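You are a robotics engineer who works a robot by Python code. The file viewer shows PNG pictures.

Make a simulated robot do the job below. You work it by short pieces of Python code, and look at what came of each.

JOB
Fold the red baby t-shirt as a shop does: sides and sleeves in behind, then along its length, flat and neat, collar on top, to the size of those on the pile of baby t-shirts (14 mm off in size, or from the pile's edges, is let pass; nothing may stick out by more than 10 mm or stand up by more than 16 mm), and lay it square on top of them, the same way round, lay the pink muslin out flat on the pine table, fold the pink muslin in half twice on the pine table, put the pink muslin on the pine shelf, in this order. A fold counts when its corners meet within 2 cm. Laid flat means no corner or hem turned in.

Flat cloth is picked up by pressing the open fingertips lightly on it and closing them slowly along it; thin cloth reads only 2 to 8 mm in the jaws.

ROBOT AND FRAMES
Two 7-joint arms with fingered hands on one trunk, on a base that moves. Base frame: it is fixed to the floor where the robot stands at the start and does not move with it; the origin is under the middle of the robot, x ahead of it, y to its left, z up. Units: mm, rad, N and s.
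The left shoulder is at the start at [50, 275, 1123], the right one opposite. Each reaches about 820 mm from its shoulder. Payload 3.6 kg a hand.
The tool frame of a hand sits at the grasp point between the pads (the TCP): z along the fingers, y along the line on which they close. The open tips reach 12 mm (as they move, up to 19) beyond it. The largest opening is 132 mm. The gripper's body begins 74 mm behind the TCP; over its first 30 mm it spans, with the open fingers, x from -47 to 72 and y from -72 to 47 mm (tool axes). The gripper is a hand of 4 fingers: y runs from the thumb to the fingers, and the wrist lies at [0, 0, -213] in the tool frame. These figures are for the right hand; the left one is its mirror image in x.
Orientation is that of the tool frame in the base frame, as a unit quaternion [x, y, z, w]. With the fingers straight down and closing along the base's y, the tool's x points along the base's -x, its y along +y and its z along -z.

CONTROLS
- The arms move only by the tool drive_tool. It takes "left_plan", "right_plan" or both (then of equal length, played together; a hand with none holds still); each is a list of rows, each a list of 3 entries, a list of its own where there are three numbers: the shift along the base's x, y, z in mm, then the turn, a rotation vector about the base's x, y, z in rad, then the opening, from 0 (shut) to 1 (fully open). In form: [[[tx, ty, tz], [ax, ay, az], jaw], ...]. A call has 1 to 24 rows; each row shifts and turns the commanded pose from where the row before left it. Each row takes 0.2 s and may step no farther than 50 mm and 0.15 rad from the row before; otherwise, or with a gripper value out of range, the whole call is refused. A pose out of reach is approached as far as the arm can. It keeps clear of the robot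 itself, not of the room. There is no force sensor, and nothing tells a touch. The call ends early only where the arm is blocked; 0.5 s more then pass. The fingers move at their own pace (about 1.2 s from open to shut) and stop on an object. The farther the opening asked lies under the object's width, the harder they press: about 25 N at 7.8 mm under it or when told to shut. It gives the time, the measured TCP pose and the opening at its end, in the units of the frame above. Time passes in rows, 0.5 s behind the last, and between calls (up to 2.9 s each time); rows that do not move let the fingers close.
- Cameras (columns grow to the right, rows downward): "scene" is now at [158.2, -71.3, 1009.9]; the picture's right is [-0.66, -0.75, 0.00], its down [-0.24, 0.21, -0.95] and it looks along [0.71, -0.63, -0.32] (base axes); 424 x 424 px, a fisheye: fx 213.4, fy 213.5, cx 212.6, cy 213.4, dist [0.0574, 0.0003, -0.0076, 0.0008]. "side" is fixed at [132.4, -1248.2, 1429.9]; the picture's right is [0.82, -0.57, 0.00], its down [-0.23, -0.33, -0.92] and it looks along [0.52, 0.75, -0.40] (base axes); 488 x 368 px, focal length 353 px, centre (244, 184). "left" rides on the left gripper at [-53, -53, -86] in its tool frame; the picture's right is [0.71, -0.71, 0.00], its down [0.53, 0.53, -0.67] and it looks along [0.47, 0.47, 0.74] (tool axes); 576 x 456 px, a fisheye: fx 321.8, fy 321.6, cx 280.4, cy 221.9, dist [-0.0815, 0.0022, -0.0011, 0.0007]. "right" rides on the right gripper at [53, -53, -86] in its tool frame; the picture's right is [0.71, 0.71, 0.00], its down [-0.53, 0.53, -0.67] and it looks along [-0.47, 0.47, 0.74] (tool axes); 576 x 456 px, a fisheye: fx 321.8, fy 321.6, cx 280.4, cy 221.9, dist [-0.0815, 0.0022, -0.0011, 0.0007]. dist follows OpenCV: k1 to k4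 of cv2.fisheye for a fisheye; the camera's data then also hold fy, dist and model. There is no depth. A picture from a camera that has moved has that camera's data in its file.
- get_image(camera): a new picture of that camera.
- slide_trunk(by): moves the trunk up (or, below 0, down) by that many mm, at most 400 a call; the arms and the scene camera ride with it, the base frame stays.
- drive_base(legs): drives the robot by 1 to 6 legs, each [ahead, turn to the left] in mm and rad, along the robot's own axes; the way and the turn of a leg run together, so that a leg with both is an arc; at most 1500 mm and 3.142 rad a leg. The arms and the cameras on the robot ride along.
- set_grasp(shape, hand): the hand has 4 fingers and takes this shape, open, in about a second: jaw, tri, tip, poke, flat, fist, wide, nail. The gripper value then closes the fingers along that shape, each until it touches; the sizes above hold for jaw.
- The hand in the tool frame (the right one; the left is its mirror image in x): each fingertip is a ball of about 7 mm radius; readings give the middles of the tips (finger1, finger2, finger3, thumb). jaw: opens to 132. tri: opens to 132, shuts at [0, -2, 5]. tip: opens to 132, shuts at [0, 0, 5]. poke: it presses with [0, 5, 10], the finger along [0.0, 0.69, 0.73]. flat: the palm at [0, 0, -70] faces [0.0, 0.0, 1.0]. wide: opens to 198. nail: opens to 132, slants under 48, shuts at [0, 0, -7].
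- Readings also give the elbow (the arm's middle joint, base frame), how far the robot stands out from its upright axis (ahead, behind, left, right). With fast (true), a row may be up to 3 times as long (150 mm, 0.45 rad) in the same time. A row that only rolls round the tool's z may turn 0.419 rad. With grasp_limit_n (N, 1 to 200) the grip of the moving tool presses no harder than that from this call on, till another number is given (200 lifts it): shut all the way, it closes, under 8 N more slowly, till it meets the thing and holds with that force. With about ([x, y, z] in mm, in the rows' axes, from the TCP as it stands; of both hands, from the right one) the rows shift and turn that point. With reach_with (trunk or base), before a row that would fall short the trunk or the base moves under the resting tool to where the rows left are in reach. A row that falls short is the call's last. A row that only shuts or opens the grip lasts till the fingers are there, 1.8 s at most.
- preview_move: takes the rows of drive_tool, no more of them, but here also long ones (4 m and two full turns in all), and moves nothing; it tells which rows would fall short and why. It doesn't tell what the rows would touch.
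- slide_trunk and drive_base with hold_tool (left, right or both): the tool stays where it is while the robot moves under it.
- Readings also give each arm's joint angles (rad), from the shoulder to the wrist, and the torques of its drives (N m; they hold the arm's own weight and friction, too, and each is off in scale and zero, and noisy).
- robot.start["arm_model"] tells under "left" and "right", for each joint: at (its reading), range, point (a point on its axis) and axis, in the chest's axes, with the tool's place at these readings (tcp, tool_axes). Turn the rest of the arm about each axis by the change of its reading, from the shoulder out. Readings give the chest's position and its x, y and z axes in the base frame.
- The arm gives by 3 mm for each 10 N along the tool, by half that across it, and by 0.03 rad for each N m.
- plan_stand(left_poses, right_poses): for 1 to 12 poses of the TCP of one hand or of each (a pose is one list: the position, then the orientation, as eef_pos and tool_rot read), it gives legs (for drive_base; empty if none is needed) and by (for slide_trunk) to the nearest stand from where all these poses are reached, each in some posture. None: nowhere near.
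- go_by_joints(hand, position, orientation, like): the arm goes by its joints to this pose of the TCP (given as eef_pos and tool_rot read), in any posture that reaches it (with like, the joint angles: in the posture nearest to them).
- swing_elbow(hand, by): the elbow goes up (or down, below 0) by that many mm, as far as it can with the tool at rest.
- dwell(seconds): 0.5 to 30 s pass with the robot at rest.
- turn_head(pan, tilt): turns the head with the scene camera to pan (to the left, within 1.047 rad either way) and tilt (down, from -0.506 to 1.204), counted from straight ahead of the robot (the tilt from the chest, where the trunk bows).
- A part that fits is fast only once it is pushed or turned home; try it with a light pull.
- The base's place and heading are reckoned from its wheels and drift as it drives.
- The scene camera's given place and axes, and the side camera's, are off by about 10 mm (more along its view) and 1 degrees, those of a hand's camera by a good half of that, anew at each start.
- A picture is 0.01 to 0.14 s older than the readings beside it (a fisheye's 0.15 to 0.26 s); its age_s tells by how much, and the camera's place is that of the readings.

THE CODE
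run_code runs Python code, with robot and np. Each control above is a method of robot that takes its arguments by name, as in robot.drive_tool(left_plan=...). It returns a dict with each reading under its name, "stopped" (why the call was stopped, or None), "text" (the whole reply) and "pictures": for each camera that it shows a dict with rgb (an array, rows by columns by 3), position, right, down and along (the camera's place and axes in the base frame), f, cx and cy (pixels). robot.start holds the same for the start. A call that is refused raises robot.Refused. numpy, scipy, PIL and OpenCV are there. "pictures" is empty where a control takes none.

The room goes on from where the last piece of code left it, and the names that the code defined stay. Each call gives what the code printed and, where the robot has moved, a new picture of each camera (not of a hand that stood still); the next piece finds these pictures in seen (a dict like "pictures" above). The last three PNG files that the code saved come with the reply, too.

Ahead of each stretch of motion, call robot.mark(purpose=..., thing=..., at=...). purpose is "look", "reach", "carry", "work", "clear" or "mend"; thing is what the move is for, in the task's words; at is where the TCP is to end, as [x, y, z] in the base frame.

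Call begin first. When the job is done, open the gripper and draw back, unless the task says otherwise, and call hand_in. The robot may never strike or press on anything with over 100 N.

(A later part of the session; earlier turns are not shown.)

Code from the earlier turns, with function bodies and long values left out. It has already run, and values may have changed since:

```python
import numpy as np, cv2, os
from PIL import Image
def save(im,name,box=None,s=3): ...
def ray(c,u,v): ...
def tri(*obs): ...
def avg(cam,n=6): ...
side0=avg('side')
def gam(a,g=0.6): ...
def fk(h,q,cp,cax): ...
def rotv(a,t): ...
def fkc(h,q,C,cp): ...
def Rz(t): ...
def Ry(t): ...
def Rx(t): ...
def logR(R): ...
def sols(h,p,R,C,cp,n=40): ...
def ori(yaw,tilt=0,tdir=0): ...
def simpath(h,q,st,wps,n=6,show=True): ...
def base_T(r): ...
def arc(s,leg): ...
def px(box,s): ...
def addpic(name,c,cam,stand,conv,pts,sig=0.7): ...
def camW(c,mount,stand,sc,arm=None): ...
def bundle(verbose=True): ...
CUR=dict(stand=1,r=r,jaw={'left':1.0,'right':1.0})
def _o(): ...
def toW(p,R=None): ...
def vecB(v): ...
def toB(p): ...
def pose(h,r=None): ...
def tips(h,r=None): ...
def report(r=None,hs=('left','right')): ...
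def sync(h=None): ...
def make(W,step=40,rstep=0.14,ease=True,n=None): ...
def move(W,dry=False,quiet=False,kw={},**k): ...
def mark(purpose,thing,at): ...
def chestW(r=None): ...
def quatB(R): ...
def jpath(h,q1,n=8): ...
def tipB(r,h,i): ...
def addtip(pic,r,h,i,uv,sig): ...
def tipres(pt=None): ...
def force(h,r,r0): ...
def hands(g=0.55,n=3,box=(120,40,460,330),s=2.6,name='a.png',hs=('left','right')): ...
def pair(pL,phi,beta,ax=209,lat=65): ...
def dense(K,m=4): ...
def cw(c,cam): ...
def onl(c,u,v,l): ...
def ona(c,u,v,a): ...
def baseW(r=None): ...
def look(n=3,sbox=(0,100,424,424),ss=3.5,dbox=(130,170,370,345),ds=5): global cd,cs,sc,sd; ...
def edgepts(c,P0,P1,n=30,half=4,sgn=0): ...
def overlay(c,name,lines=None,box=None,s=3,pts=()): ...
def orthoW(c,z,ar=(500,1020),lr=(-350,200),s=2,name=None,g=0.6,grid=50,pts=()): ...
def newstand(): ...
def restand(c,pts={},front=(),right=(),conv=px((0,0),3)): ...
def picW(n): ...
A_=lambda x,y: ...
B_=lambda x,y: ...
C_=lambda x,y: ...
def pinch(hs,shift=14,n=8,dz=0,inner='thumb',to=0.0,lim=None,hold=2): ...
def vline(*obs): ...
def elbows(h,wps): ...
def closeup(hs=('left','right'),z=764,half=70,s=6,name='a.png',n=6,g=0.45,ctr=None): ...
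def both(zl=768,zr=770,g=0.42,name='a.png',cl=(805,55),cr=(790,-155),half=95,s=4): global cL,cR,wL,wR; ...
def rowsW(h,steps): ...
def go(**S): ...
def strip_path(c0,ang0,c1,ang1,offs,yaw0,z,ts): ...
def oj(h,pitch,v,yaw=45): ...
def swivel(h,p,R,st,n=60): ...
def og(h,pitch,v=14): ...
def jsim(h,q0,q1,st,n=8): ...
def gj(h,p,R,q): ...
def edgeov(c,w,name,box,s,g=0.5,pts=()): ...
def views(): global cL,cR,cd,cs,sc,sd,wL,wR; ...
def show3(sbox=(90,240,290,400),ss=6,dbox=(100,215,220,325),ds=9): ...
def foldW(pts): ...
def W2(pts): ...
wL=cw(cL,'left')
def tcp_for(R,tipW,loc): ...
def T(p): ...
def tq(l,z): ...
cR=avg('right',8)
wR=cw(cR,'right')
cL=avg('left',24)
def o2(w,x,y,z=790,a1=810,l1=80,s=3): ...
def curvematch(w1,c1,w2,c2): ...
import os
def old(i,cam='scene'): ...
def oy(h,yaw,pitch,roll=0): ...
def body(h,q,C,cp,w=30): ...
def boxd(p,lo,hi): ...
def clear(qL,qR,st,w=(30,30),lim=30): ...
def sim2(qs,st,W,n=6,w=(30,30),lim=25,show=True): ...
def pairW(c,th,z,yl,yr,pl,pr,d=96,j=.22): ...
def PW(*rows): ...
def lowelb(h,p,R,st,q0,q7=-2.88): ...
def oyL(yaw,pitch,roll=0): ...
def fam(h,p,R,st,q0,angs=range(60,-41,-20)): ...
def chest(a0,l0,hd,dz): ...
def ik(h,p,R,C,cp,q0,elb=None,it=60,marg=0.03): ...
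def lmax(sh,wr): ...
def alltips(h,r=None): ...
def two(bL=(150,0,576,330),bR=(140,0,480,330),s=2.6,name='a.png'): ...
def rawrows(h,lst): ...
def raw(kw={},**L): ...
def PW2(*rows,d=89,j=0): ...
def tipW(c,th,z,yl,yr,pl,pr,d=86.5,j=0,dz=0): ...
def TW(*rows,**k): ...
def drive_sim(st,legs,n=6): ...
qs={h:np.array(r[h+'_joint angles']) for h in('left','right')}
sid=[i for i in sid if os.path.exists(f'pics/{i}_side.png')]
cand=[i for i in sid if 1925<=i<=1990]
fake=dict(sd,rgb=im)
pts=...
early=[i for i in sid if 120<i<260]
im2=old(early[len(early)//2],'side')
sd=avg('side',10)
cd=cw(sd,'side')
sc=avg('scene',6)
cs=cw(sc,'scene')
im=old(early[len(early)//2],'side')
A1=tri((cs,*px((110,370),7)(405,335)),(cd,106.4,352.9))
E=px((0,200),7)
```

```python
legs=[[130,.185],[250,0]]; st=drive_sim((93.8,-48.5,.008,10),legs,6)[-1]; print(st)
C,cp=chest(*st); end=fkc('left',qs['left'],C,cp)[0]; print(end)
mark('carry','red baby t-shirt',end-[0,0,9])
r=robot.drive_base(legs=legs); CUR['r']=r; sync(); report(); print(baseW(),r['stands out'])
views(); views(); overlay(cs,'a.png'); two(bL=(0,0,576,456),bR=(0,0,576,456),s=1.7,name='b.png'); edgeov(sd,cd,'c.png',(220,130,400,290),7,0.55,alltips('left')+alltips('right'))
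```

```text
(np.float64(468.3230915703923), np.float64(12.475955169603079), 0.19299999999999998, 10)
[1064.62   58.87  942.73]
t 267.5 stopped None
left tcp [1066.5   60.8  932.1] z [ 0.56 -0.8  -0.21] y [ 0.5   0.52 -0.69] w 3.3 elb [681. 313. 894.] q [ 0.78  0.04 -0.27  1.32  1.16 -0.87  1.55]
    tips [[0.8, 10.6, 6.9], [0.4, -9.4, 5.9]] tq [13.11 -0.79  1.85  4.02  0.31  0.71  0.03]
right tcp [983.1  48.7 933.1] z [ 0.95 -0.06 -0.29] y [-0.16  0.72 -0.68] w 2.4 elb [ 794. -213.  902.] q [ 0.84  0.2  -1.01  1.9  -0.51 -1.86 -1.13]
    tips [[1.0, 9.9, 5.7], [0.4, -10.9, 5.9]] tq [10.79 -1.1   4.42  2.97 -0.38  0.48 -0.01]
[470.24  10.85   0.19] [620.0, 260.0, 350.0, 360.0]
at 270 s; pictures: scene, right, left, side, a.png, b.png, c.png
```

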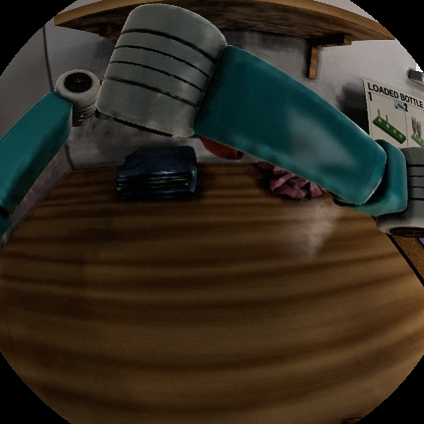

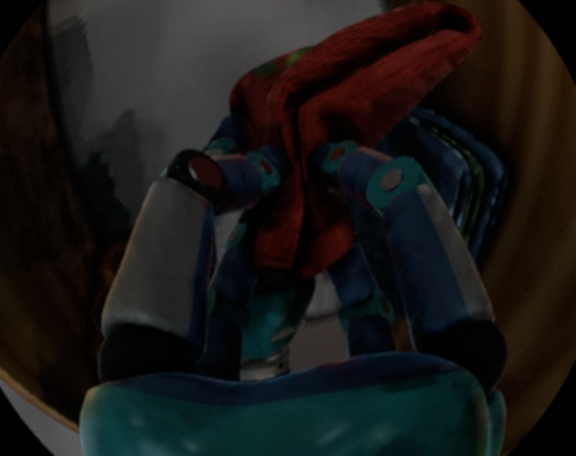

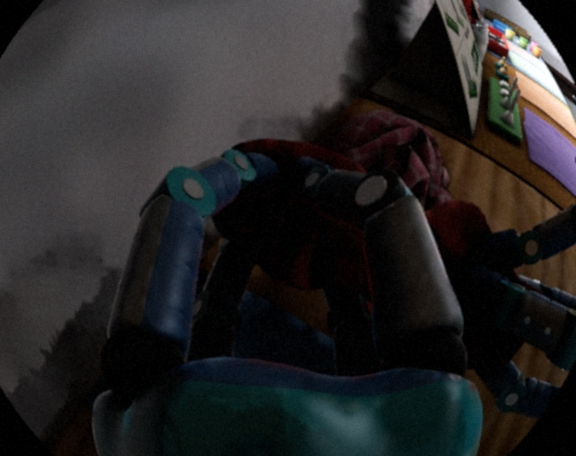

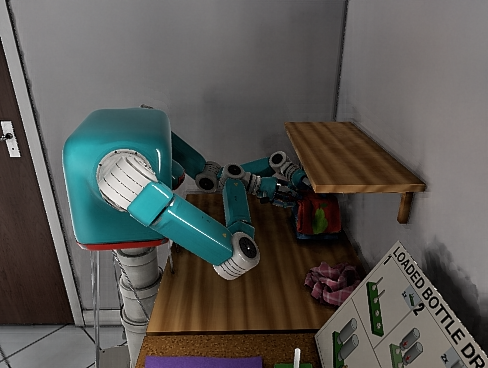

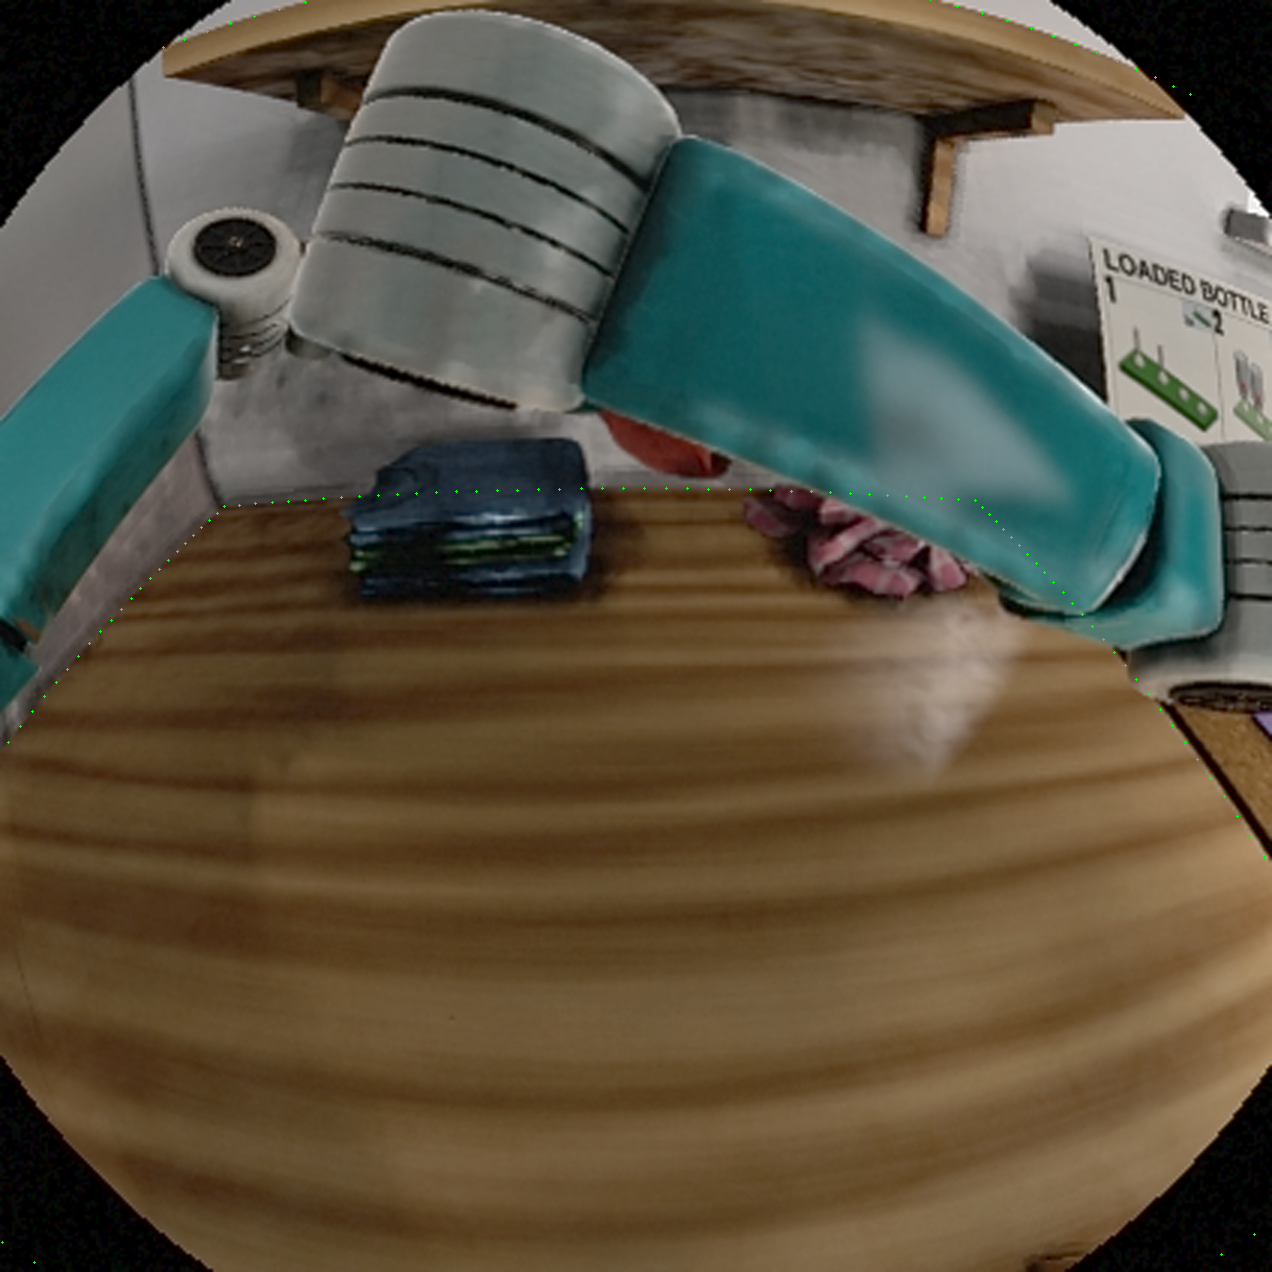

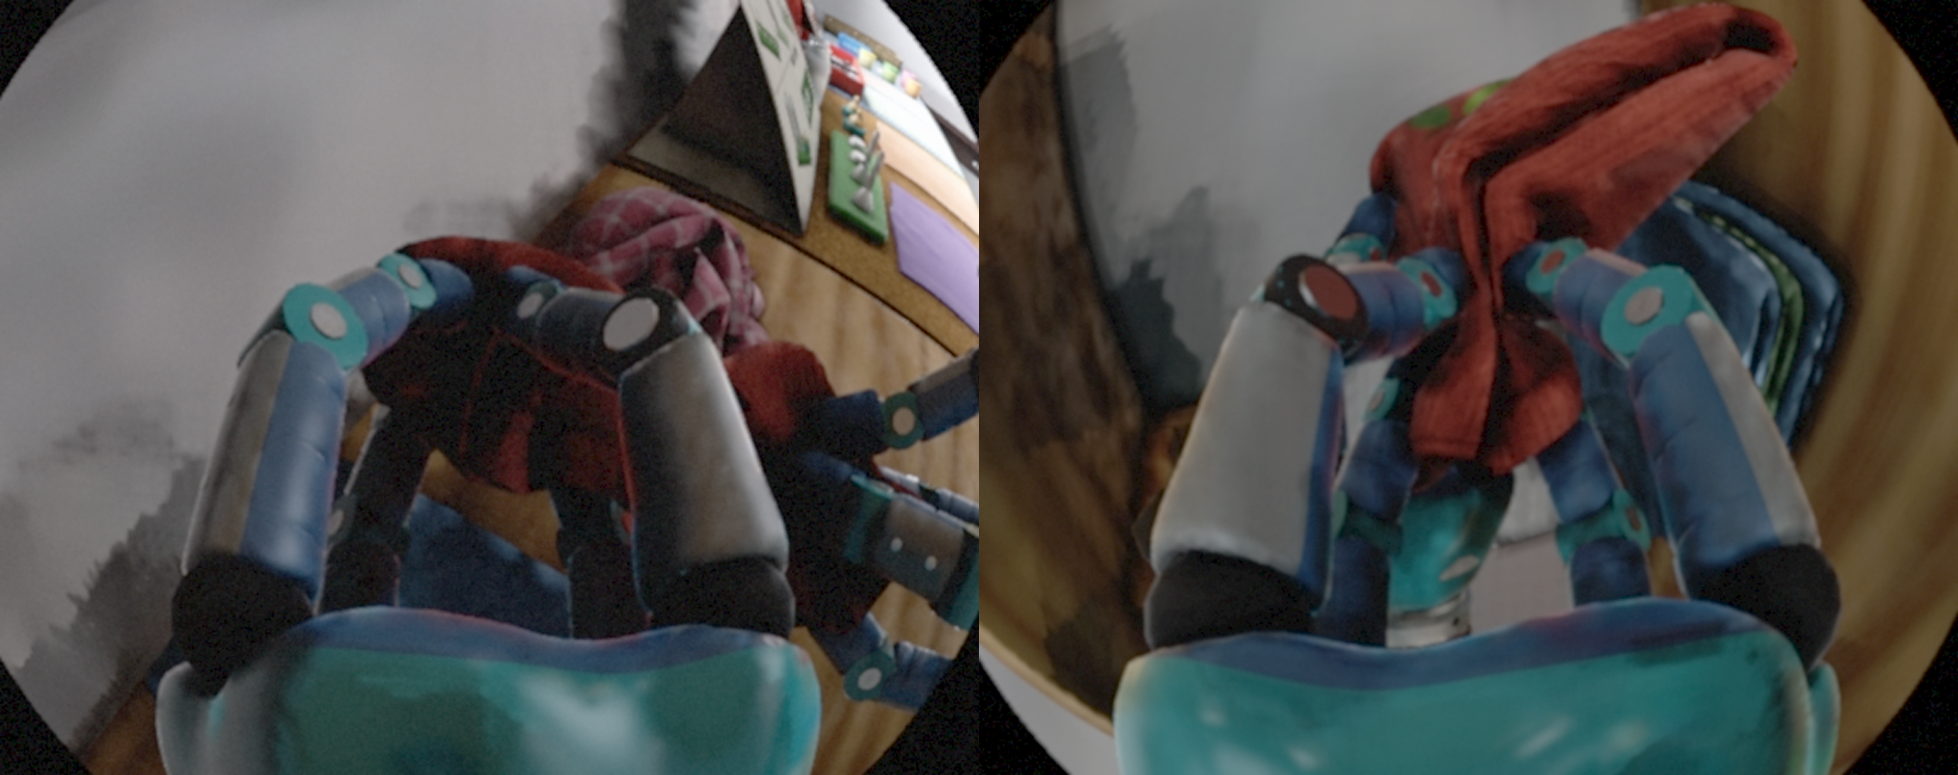

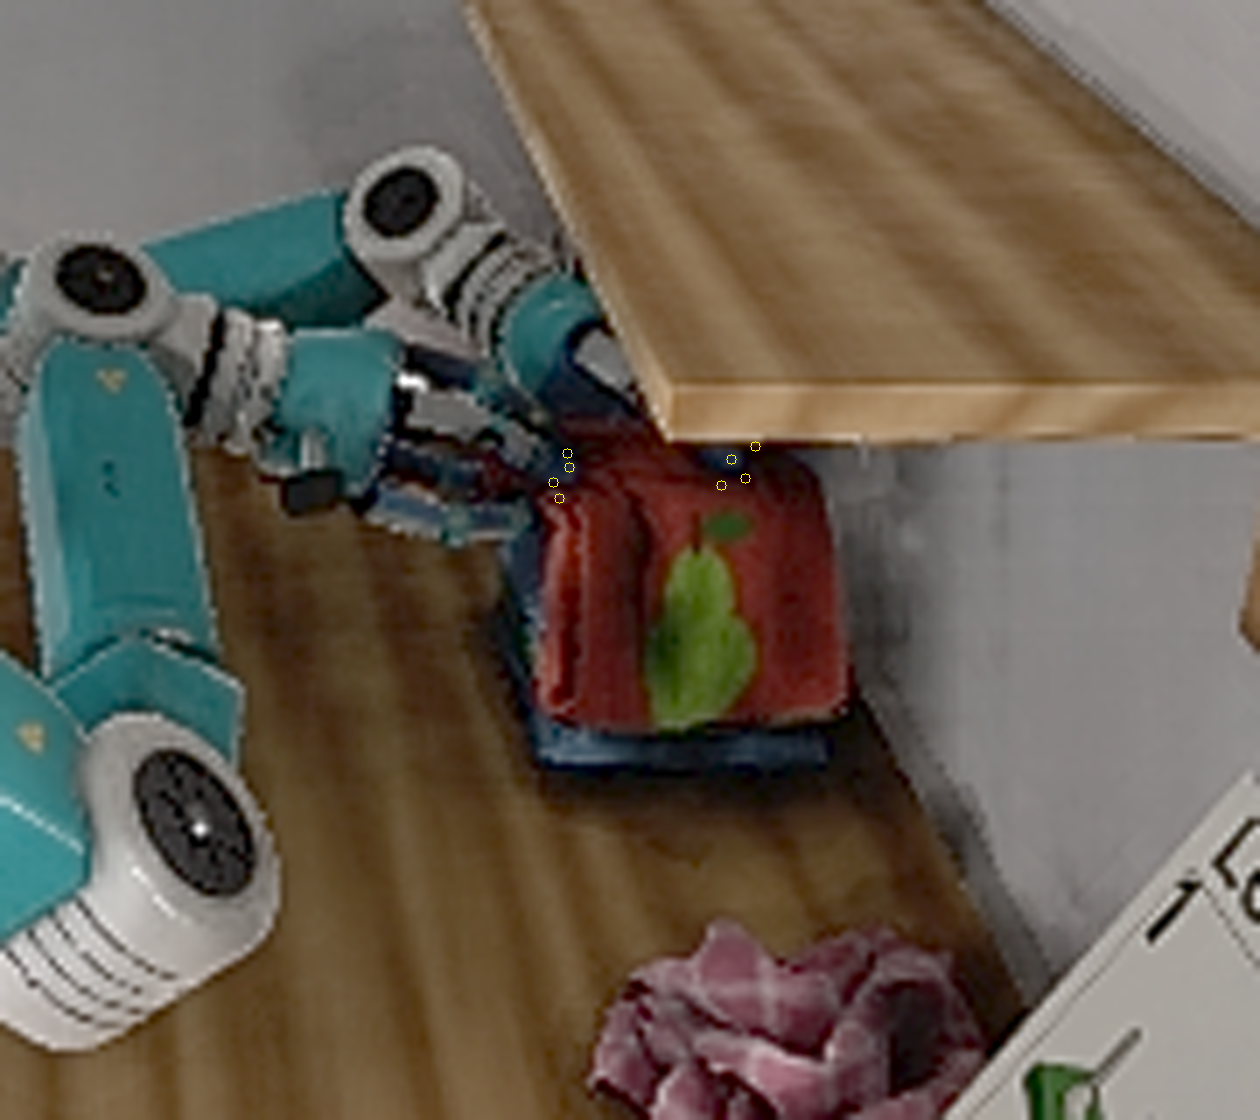

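```python
sc=avg('scene',12); cs=cw(sc,'scene')
box=[(991,52,816),(1141,52,816),(1141,228,816),(991,228,816)]
edgeov(sc,cs,'a.png',(105,130,250,210),11,0.42,box)
sdp=dict(sd,rgb=np.mean([old(i,'side') for i in cand[1:11]],0).astype(np.uint8)); edgeov(sdp,cd,'b.png',(280,195,355,250),16,0.5,box)
edgeov(cR,wR,'c.png',(330,0,540,300),4,0.42,box)
```

```text
at 270 s; pictures: a.png, b.png, c.png
```

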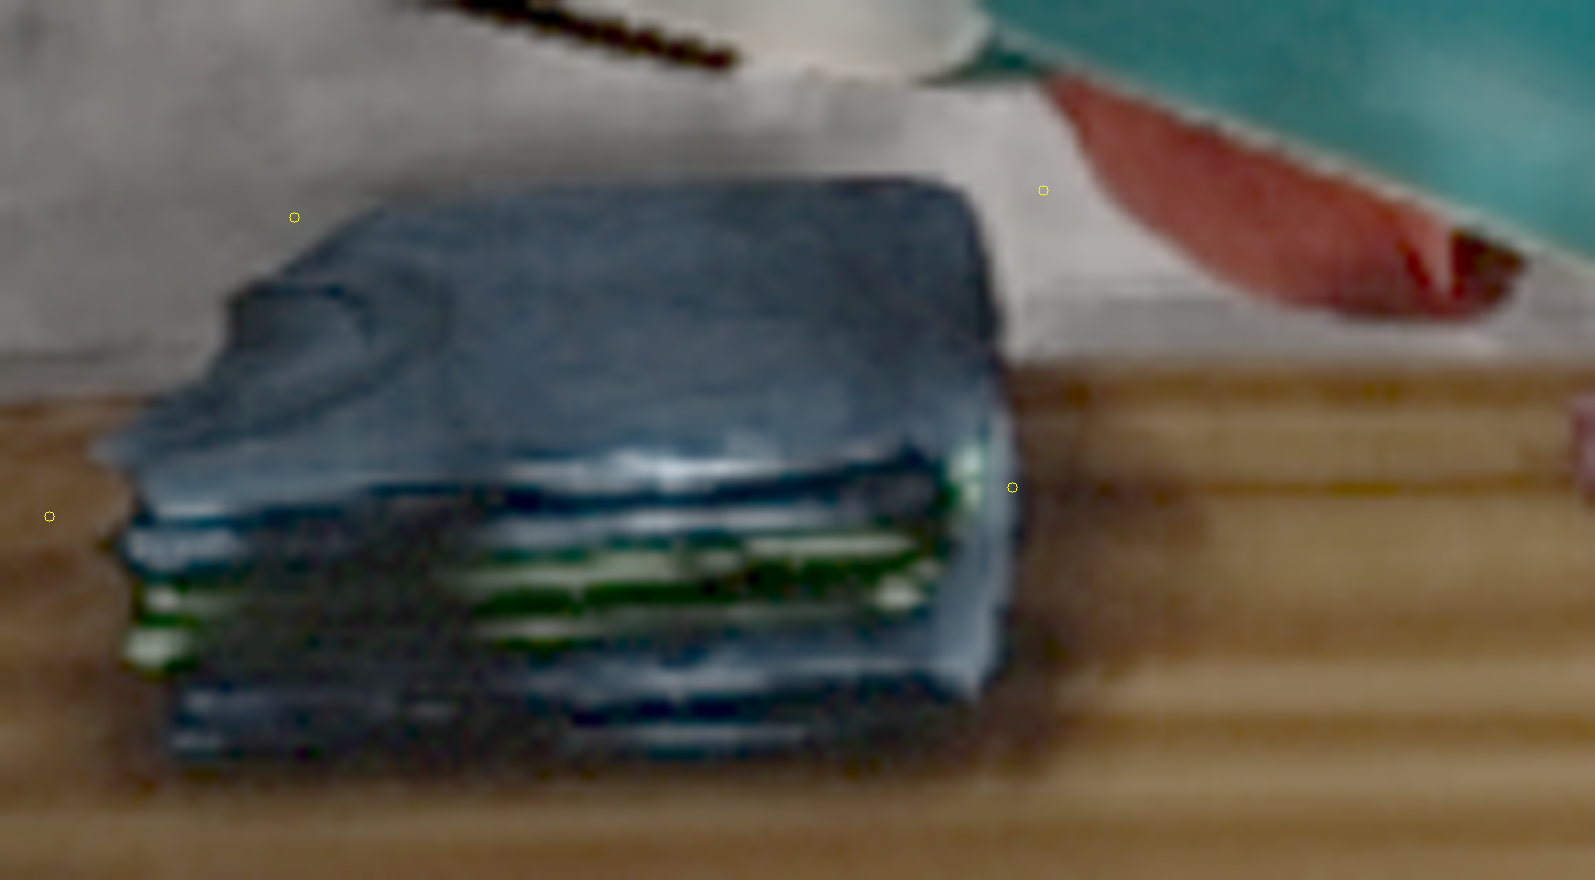

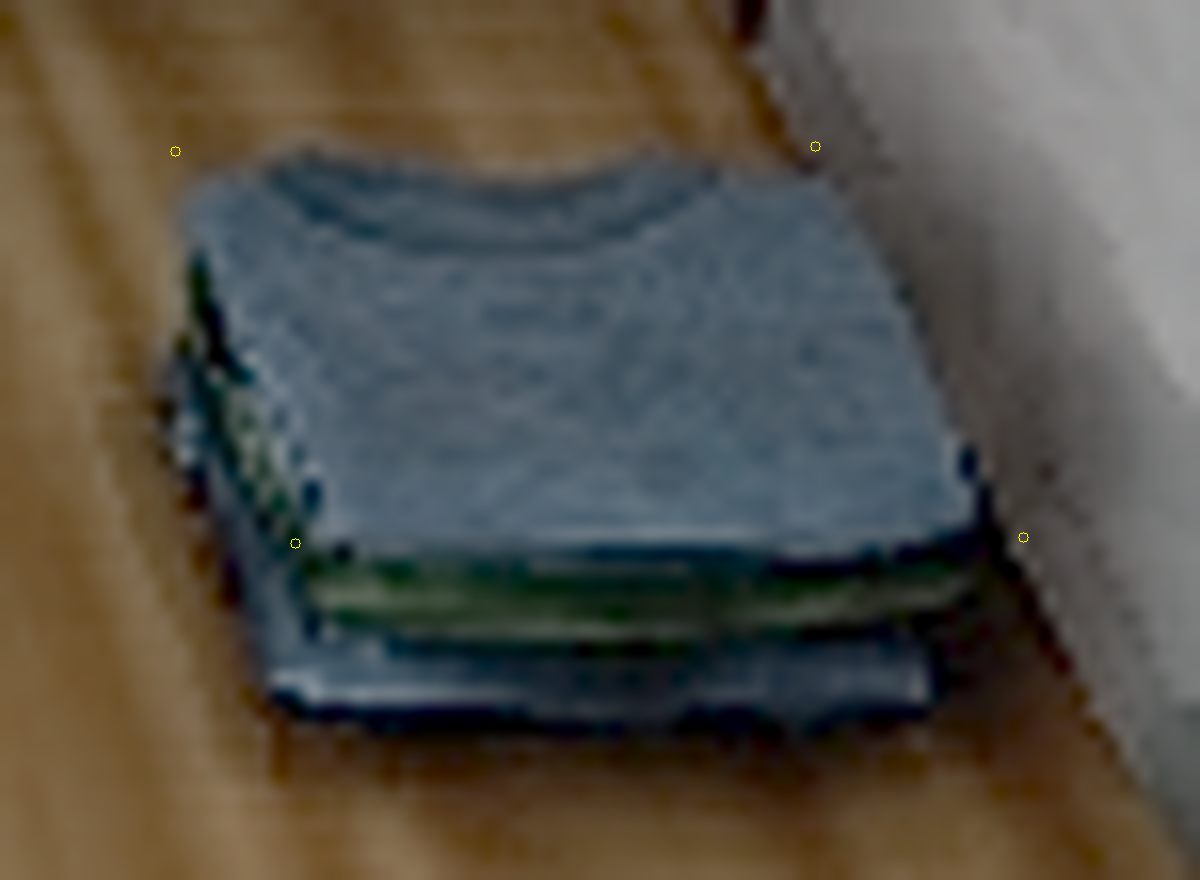

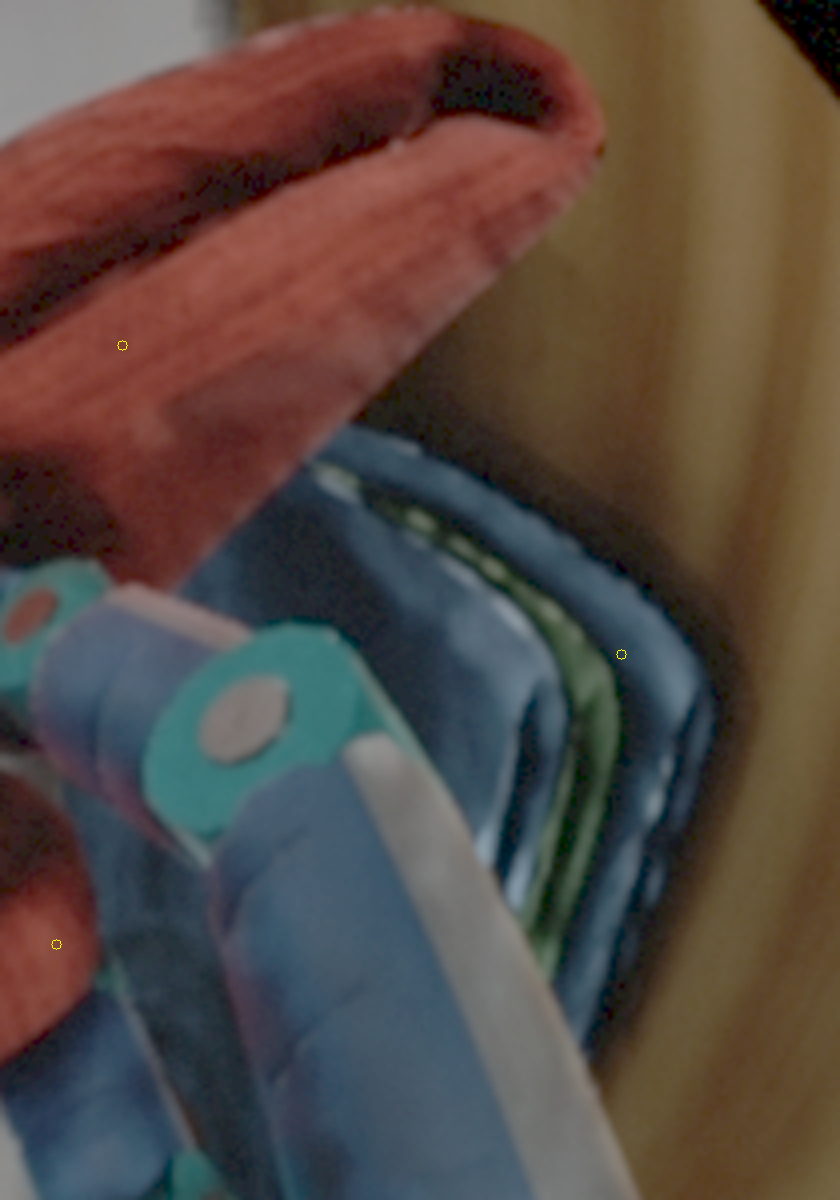

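```python
S=px((105,130),11); D=px((280,195),16); PR=px((330,0),4)
for n,a,b in [('neckN',(95,455),(310,152)),('neckF',(232,298),(650,152)),('foldN',(965,470),(318,545)),('foldF',(968,205),(985,505)),('shN',(145,505),(185,215)),('shF',(380,208),(825,180)),('botN',(985,685),(272,700))]:
    print(n,tri((cs,*S(*a)),(cd,*D(*b))))
print('foldN 3',tri((cs,*S(965,470)),(cd,*D(318,545)),(wR,*PR(565,700))), tri((cs,*S(985,685)),(wR,*PR(712,700))))
print('hang near',tri((cs,*S(1500,300)),(wR,*PR(600,130)),(cd,*px((220,130),7)(555,718))))
print('hang far',onl(cd,*px((220,130),7)(848,710),10),onl(cd,*px((220,130),7)(848,710),-5))
```

```text
neckN (array([1023.41,  232.51,  812.69]), [0.4, 0.4])
neckF (array([1103.19,  231.52,  812.17]), [0.8, 0.8])
foldN (array([998.01,  59.48, 813.46]), [2.4, 2.4])
foldF (array([1137.91,   68.82,  813.65]), [0.1, 0.1])
shN (array([991.26, 207.35, 813.7 ]), [3.4, 3.4])
shF (array([1137.4 ,  205.34,  818.55]), [0.3, 0.3])
botN (array([990.16,  57.64, 775.7 ]), [1.0, 1.0])
foldN 3 (array([998.72,  61.75, 813.78]), [2.0, 3.9, 3.5]) (array([991.34,  61.08, 778.15]), [3.5, 3.5])
hang near (array([980.73, -24.58, 852.8 ]), [3.6, 4.6, 3.5])
hang far [1118.72   10.    830.71] [1113.61   -5.    839.93]
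at 270 s; pictures: none, as the robot has not moved
```

```python
sd=avg('side',12); cd=cw(sd,'side'); edgeov(sd,cd,'a.png',(275,180,355,250),15,0.5,alltips('left')+alltips('right'))
print(np.round(alltips('left')+alltips('right')))
D=px((220,130),7); print(onl(cd,*D(540,712),-22),onl(cd,*D(850,705),-5),onl(cd,*D(545,510),40),onl(cd,*D(822,480),45))
```

```text
[[1078.   60.  939.]
 [1075.   61.  923.]
 [1062.   53.  923.]
 [1065.   51.  937.]
 [ 987.   40.  923.]
 [ 987.   55.  924.]
 [ 992.   56.  938.]
 [ 990.   40.  938.]]
[973.19 -22.   850.66] [1114.21   -5.    842.5 ] [980.92  40.   917.54] [1105.36   45.    929.09]
at 270 s; pictures: a.png
```

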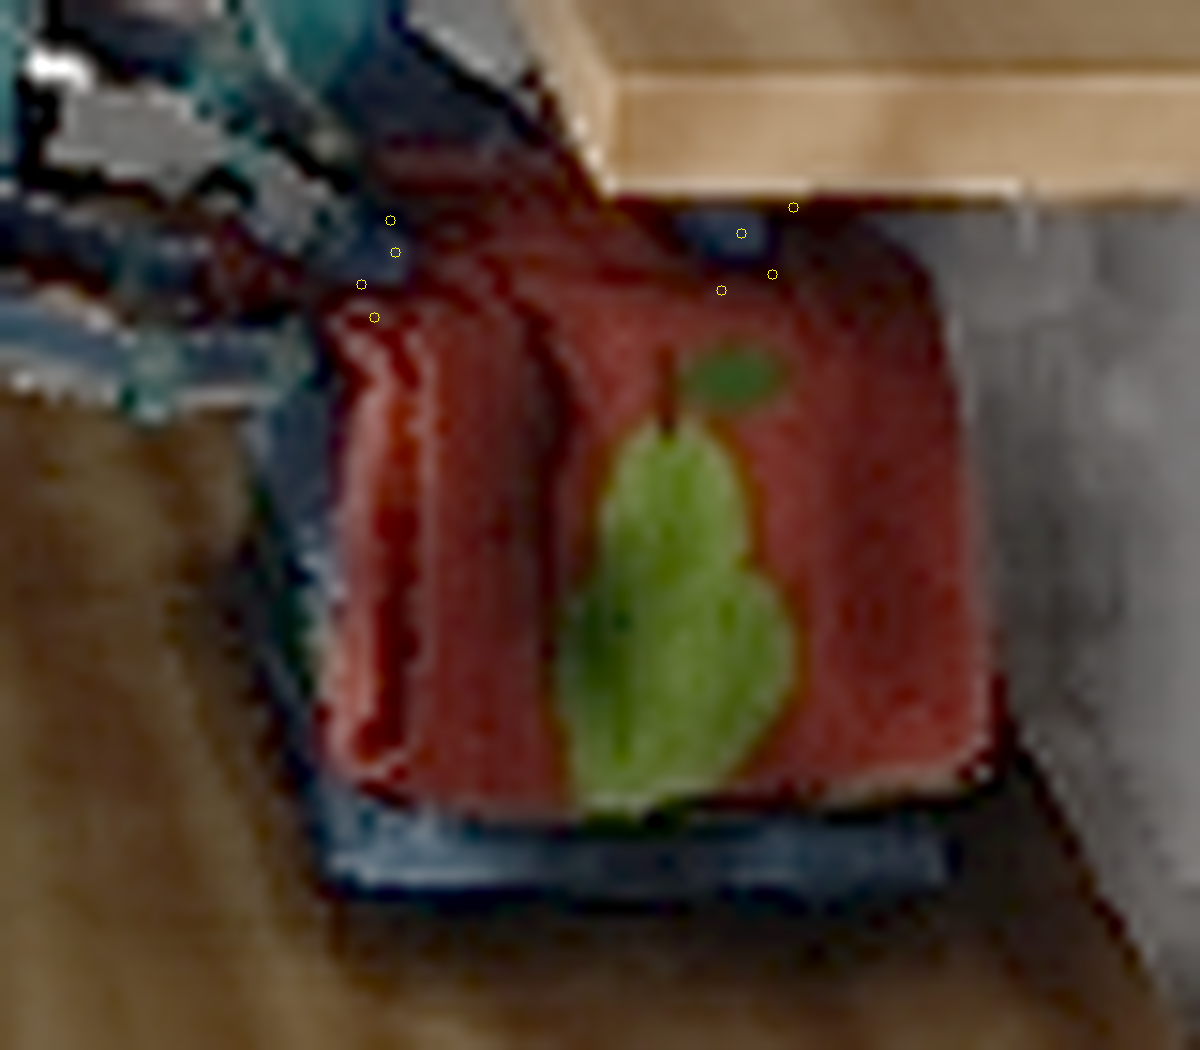

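```python
ST3=(470.2,10.9,.19,10); qs={h:np.array(CUR['r'][h+'_joint angles']) for h in('left','right')}
Wa=TW(((1040,90),0,924,-57,-7,14,18),((1050,128),-3,914,-58,-10,16,19))
q2=sim2(qs,ST3,Wa,w=(5,5),lim=30)
mark('carry','red baby t-shirt',Wa['left'][-1][0])
r=move(Wa,step=16,rstep=.06); print(r['stands out'])
def pileview():
    global sd,cd
    views(); views(); sd=avg('side',10); cd=cw(sd,'side'); TPS=alltips('left')+alltips('right')
    edgeov(sc,cs,'a.png',(95,105,235,205),11,0.42); edgeov(sd,cd,'b.png',(265,180,355,250),14,0.5,TPS); two(bL=(0,60,576,400),bR=(150,0,576,340),s=2,name='c.png')
pileview()
```

```text
l [1080.   95.  922.] err 0 elb [691. 328. 908.] wr [967. 270. 974.] [ 0.82  0.1  -0.22  1.2   1.29 -0.94  1.42]
r [995.  89. 923.] err 0 elb [ 786. -166.  914.] wr [792. 114. 989.] [ 0.9   0.04 -1.    1.64 -0.51 -1.83 -1.06]
      {'Lhand-Rfing': 20, 'Lfing-Rfing': 24}
l [1090.  131.  913.] err 0 elb [698. 343. 920.] wr [981. 306. 972.] [ 0.86  0.15 -0.19  1.1   1.36 -1.    1.33]
r [1005.  129.  913.] err 0 elb [ 777. -119.  931.] wr [805. 165. 983.] [ 0.97 -0.1  -0.98  1.37 -0.52 -1.79 -0.98]
      {'Lhand-Rfing': 14, 'Lfing-Rfing': 22}
t 272.0 stopped None
left tcp [1088.7  130.9  913.1] z [ 0.51 -0.82 -0.28] y [ 0.5   0.54 -0.68] w 3.3 elb [698. 345. 918.] q [ 0.86  0.14 -0.19  1.12  1.35 -1.    1.35]
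    tips [[0.8, 10.6, 6.9], [0.4, -9.4, 5.9]] tq [14.15  1.48  1.43  4.38  0.34  0.57  0.07]
right tcp [1004.6  129.   913.5] z [ 0.93 -0.16 -0.32] y [-0.1   0.74 -0.67] w 2.4 elb [ 779. -119.  928.] q [ 0.97 -0.08 -0.97  1.4  -0.53 -1.8  -1.  ]
    tips [[1.0, 9.9, 5.7], [0.4, -10.9, 5.9]] tq [11.36 -3.46  4.06  3.48 -0.37  0.35 -0.1 ]
[660.0, 250.0, 350.0, 350.0]
at 272 s; pictures: scene, right, left, side, a.png, b.png
```

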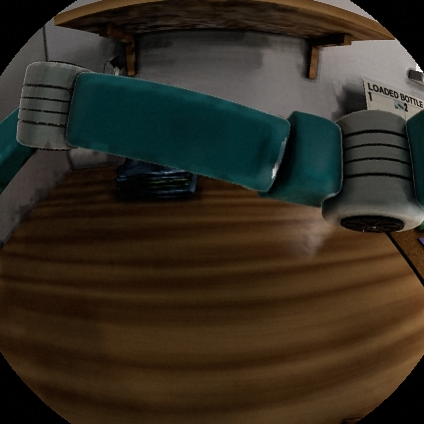

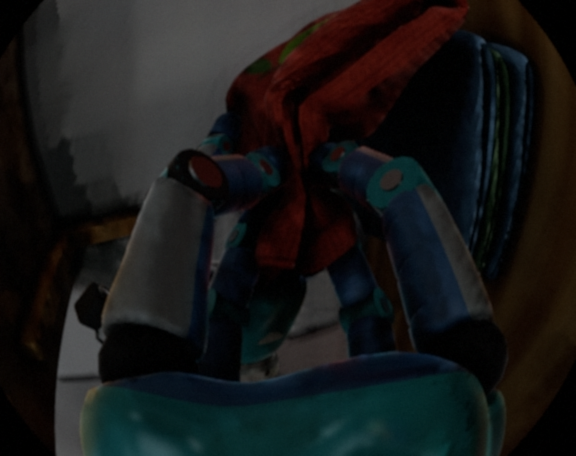

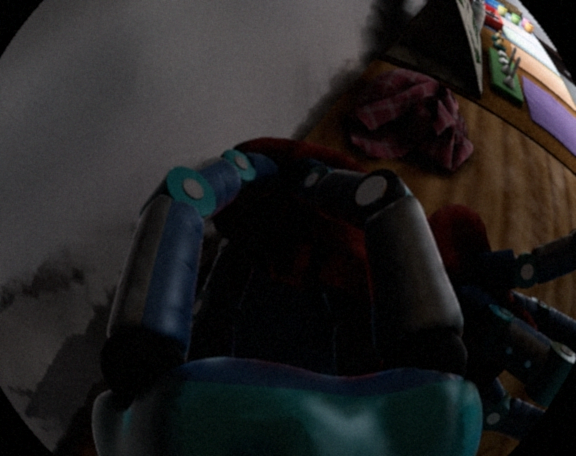

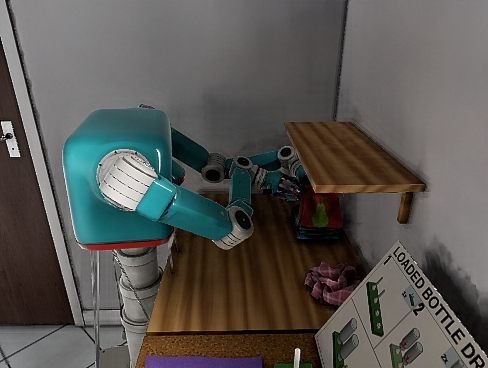

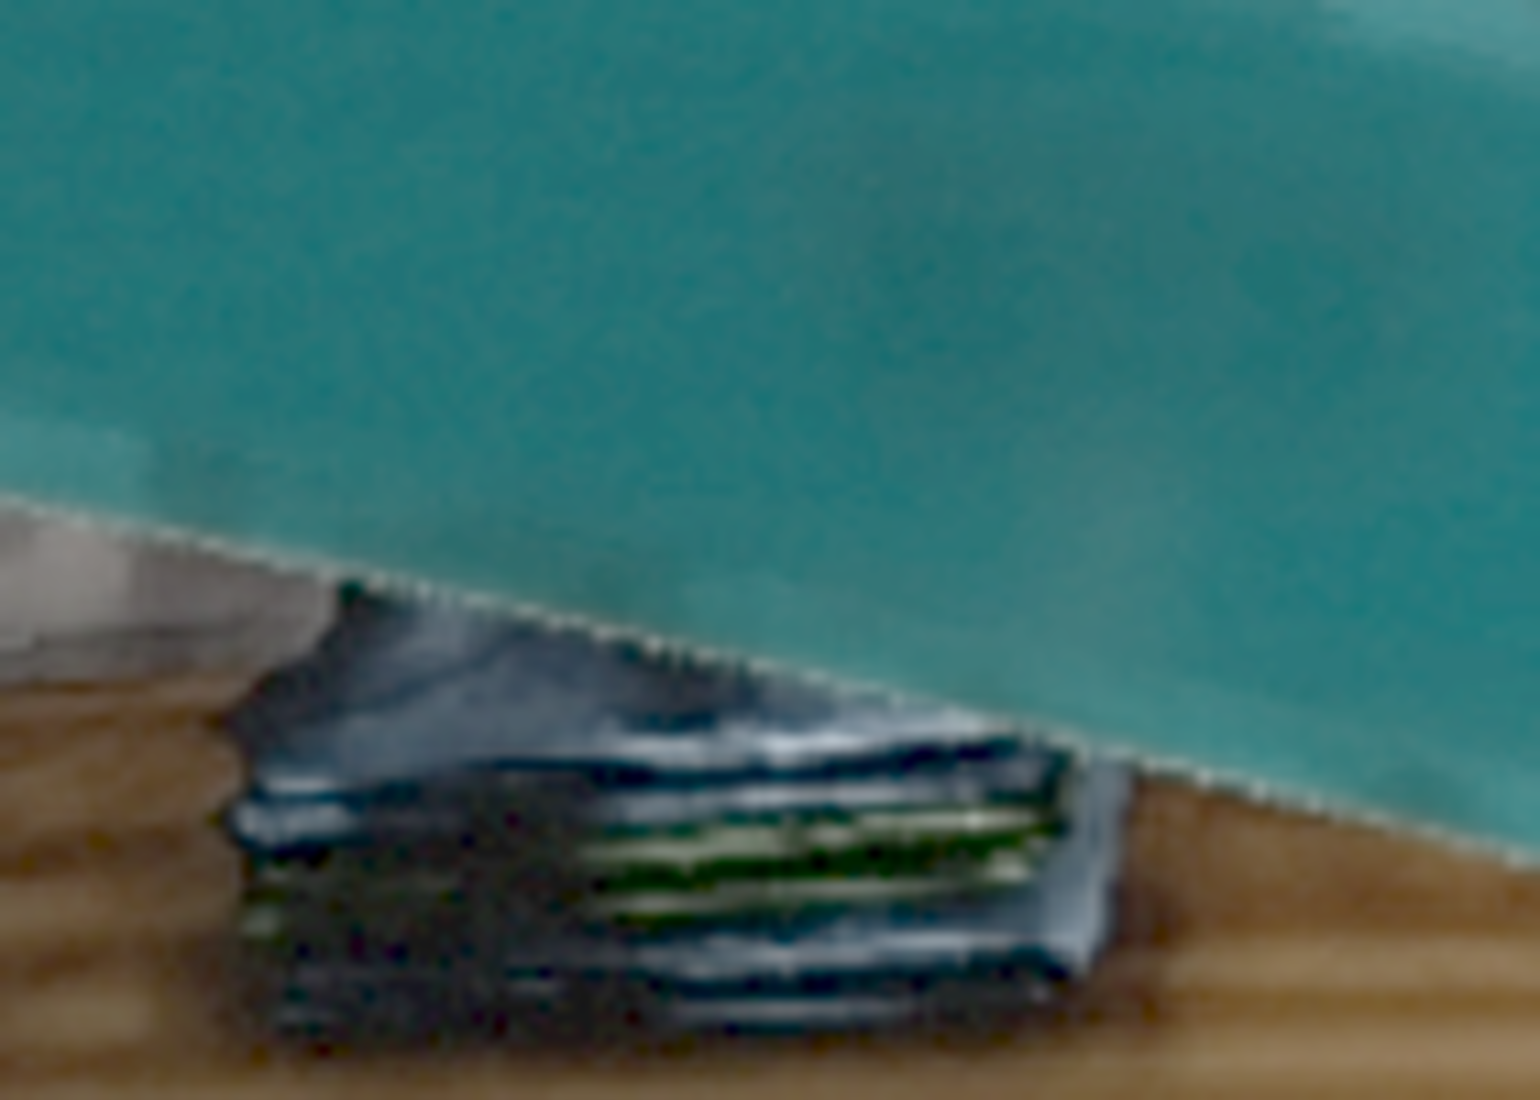

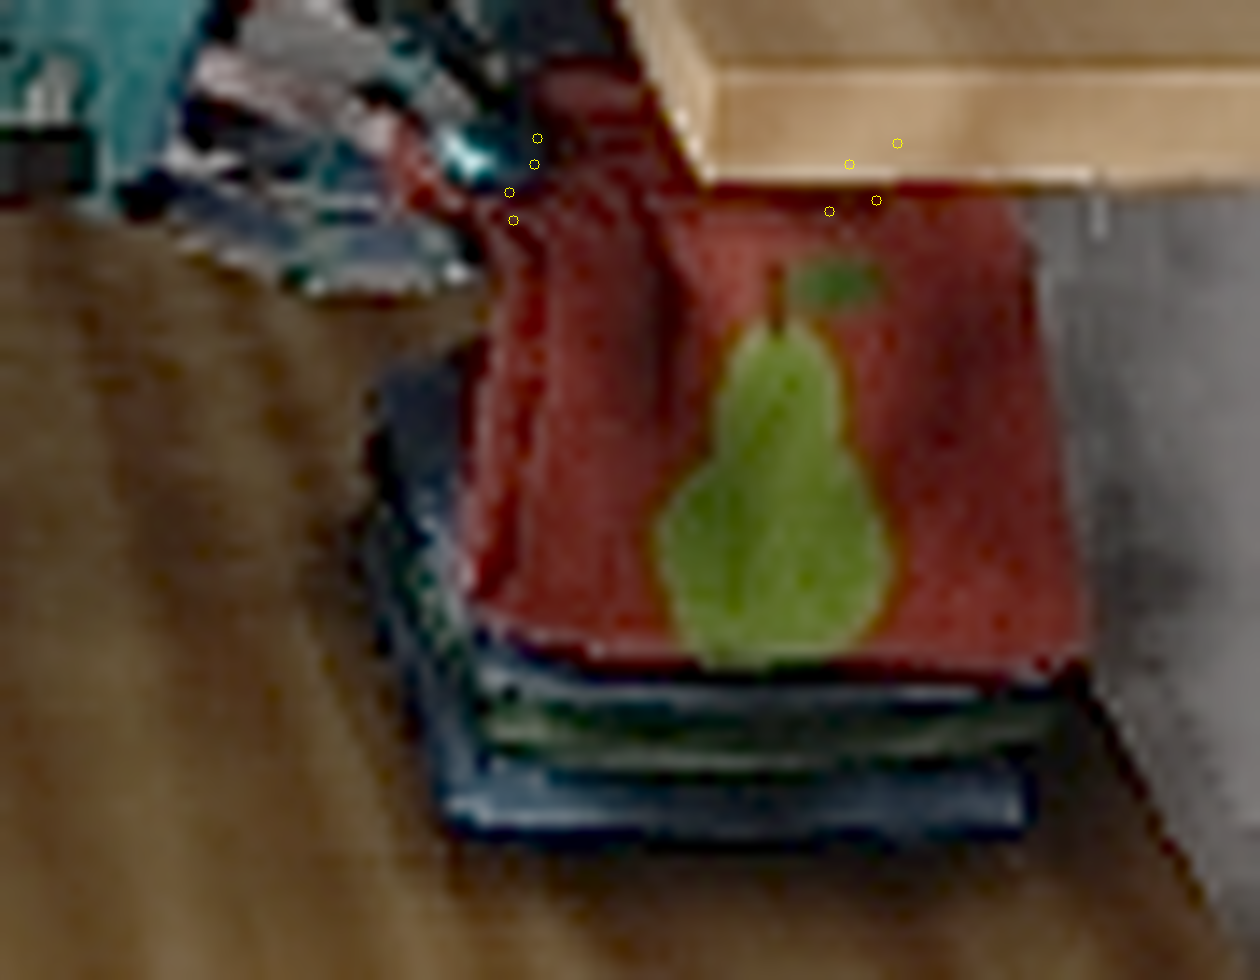

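```python
edgeov(cR,wR,'c.png',(330,0,560,300),4,0.4,[(998,60,813),(991,207,813),(990,58,776)])
D=px((265,180),14)
for l in (45,55,65,75): print(l,onl(cd,*D(468,600),l).round(),onl(cd,*D(780,672),l).round(),onl(cd,*D(1085,672),l).round())
```

```text
45 [988.  45. 843.] [1062.   45.  823.] [1133.   45.  822.]
55 [990.  55. 837.] [1065.   55.  817.] [1137.   55.  816.]
65 [992.  65. 831.] [1068.   65.  811.] [1140.   65.  810.]
75 [994.  75. 825.] [1070.   75.  805.] [1144.   75.  804.]
at 272 s; pictures: c.png
```

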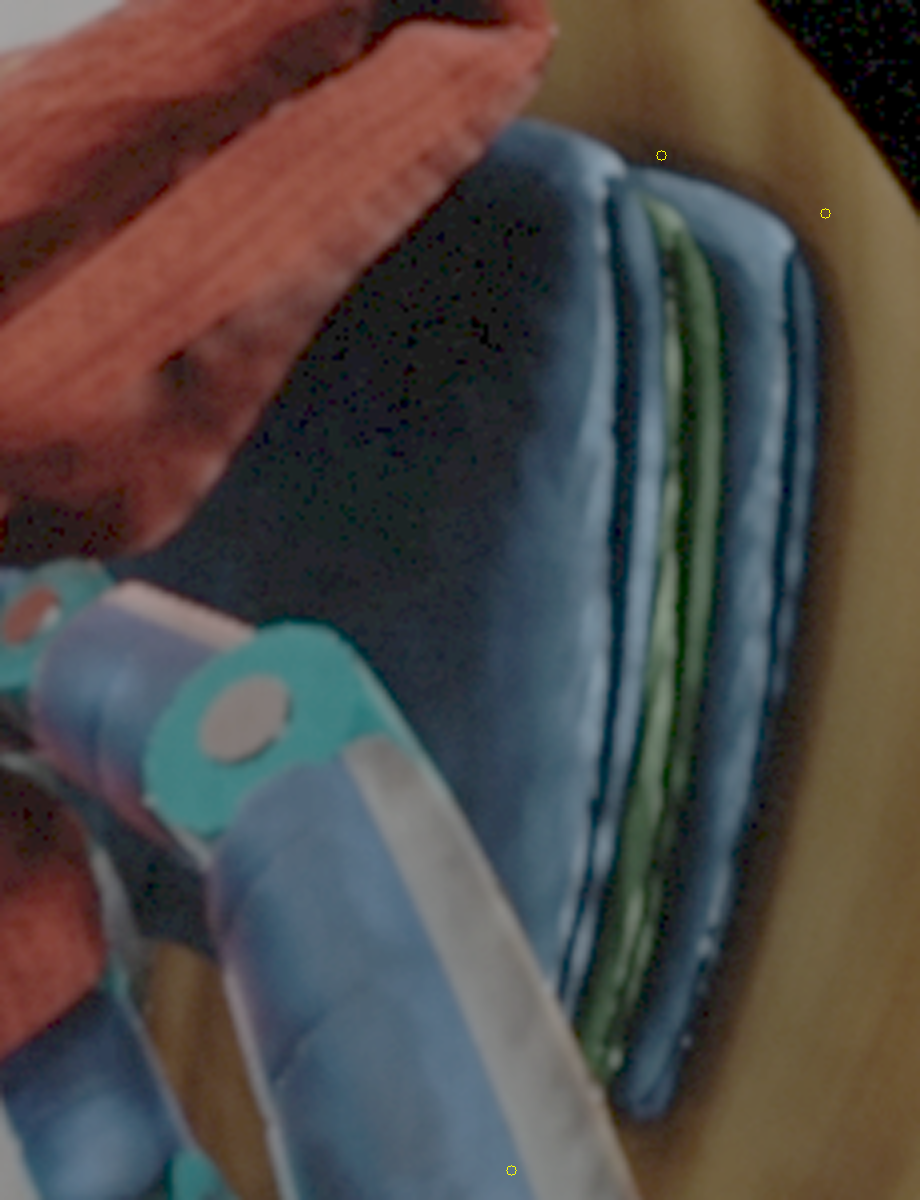

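```python
qs={h:np.array(CUR['r'][h+'_joint angles']) for h in('left','right')}
Wb=TW(((1052,146),-3,898,-58,-10,19,21),((1053,164),-3,876,-58,-10,23,24),((1054,178),-3,852,-58,-10,27,27))
q2=sim2(qs,ST3,Wb,w=(5,5),lim=22)
mark('carry','red baby t-shirt',Wb['left'][-1][0])
r=move(Wb,step=11,rstep=.05); print(r['stands out'])
def pileview():
    global sd,cd
    views(); views(); sd=avg('side',10); cd=cw(sd,'side'); TPS=alltips('left')+alltips('right')
    edgeov(sd,cd,'b.png',(265,180,355,250),14,0.5,TPS); i1=edgeov(cL,wL,None,(60,60,576,400),2,0.38); i2=edgeov(cR,wR,None,(150,0,576,340),2,0.4); Image.fromarray(np.hstack([i1,i2])).save('c.png')
pileview()
```

```text
l [1092.  149.  897.] err 0 elb [700. 351. 924.] wr [985. 321. 967.] [ 0.86  0.17 -0.19  1.06  1.36 -1.03  1.31]
r [1007.  147.  897.] err 0 elb [ 769. -102.  935.] wr [810. 182. 974.] [ 0.99 -0.16 -0.96  1.25 -0.5  -1.74 -0.95]
      {'Lhand-Rfing': 12, 'Lfing-Rfing': 20}
l [1093.  166.  875.] err 0 elb [702. 358. 929.] wr [989. 334. 959.] [ 0.88  0.2  -0.2   1.    1.35 -1.06  1.29]
r [1008.  165.  875.] err 0 elb [759. -84. 941.] wr [815. 200. 963.] [ 1.01 -0.23 -0.94  1.11 -0.47 -1.67 -0.91]
      {'Lhand-Rfing': 10, 'Lfing-Rfing': 19}
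l [1094.  180.  852.] err 0 elb [704. 361. 934.] wr [993. 343. 949.] [ 0.89  0.21 -0.22  0.94  1.33 -1.07  1.27]
r [1010.  179.  852.] err 0 elb [750. -68. 947.] wr [821. 213. 949.] [ 1.03 -0.28 -0.91  0.96 -0.44 -1.6  -0.87]
      {'Lhand-Rfing': 8, 'Lfing-Rfing': 18, 'Lfing-pile': 11, 'Rfing-pile': 16}
t 275.1 stopped None
left tcp [1092.9  181.1  852.3] z [ 0.47 -0.76 -0.45] y [ 0.44  0.64 -0.63] w 3.6 elb [704. 363. 932.] q [ 0.9   0.21 -0.21  0.95  1.33 -1.07  1.27]
    tips [[0.8, 10.6, 6.9], [0.4, -9.4, 5.9]] tq [14.45  1.9   2.29  4.33  0.48  0.61  0.03]
right tcp [1008.9  176.6  855.3] z [ 0.88 -0.16 -0.44] y [-0.19  0.75 -0.63] w 2.4 elb [ 800.  -74. 1002.] q [ 1.3  -0.13 -1.33  1.03  0.09 -1.69 -0.57]
    tips [[0.6, 10.5, 7.3], [0.4, -10.9, 5.9]] tq [12.38 -0.77  5.15  2.03 -0.31  0.19 -0.1 ]
[680.0, 250.0, 370.0, 360.0]
at 275 s; pictures: scene, right, left, side, b.png, c.png
```

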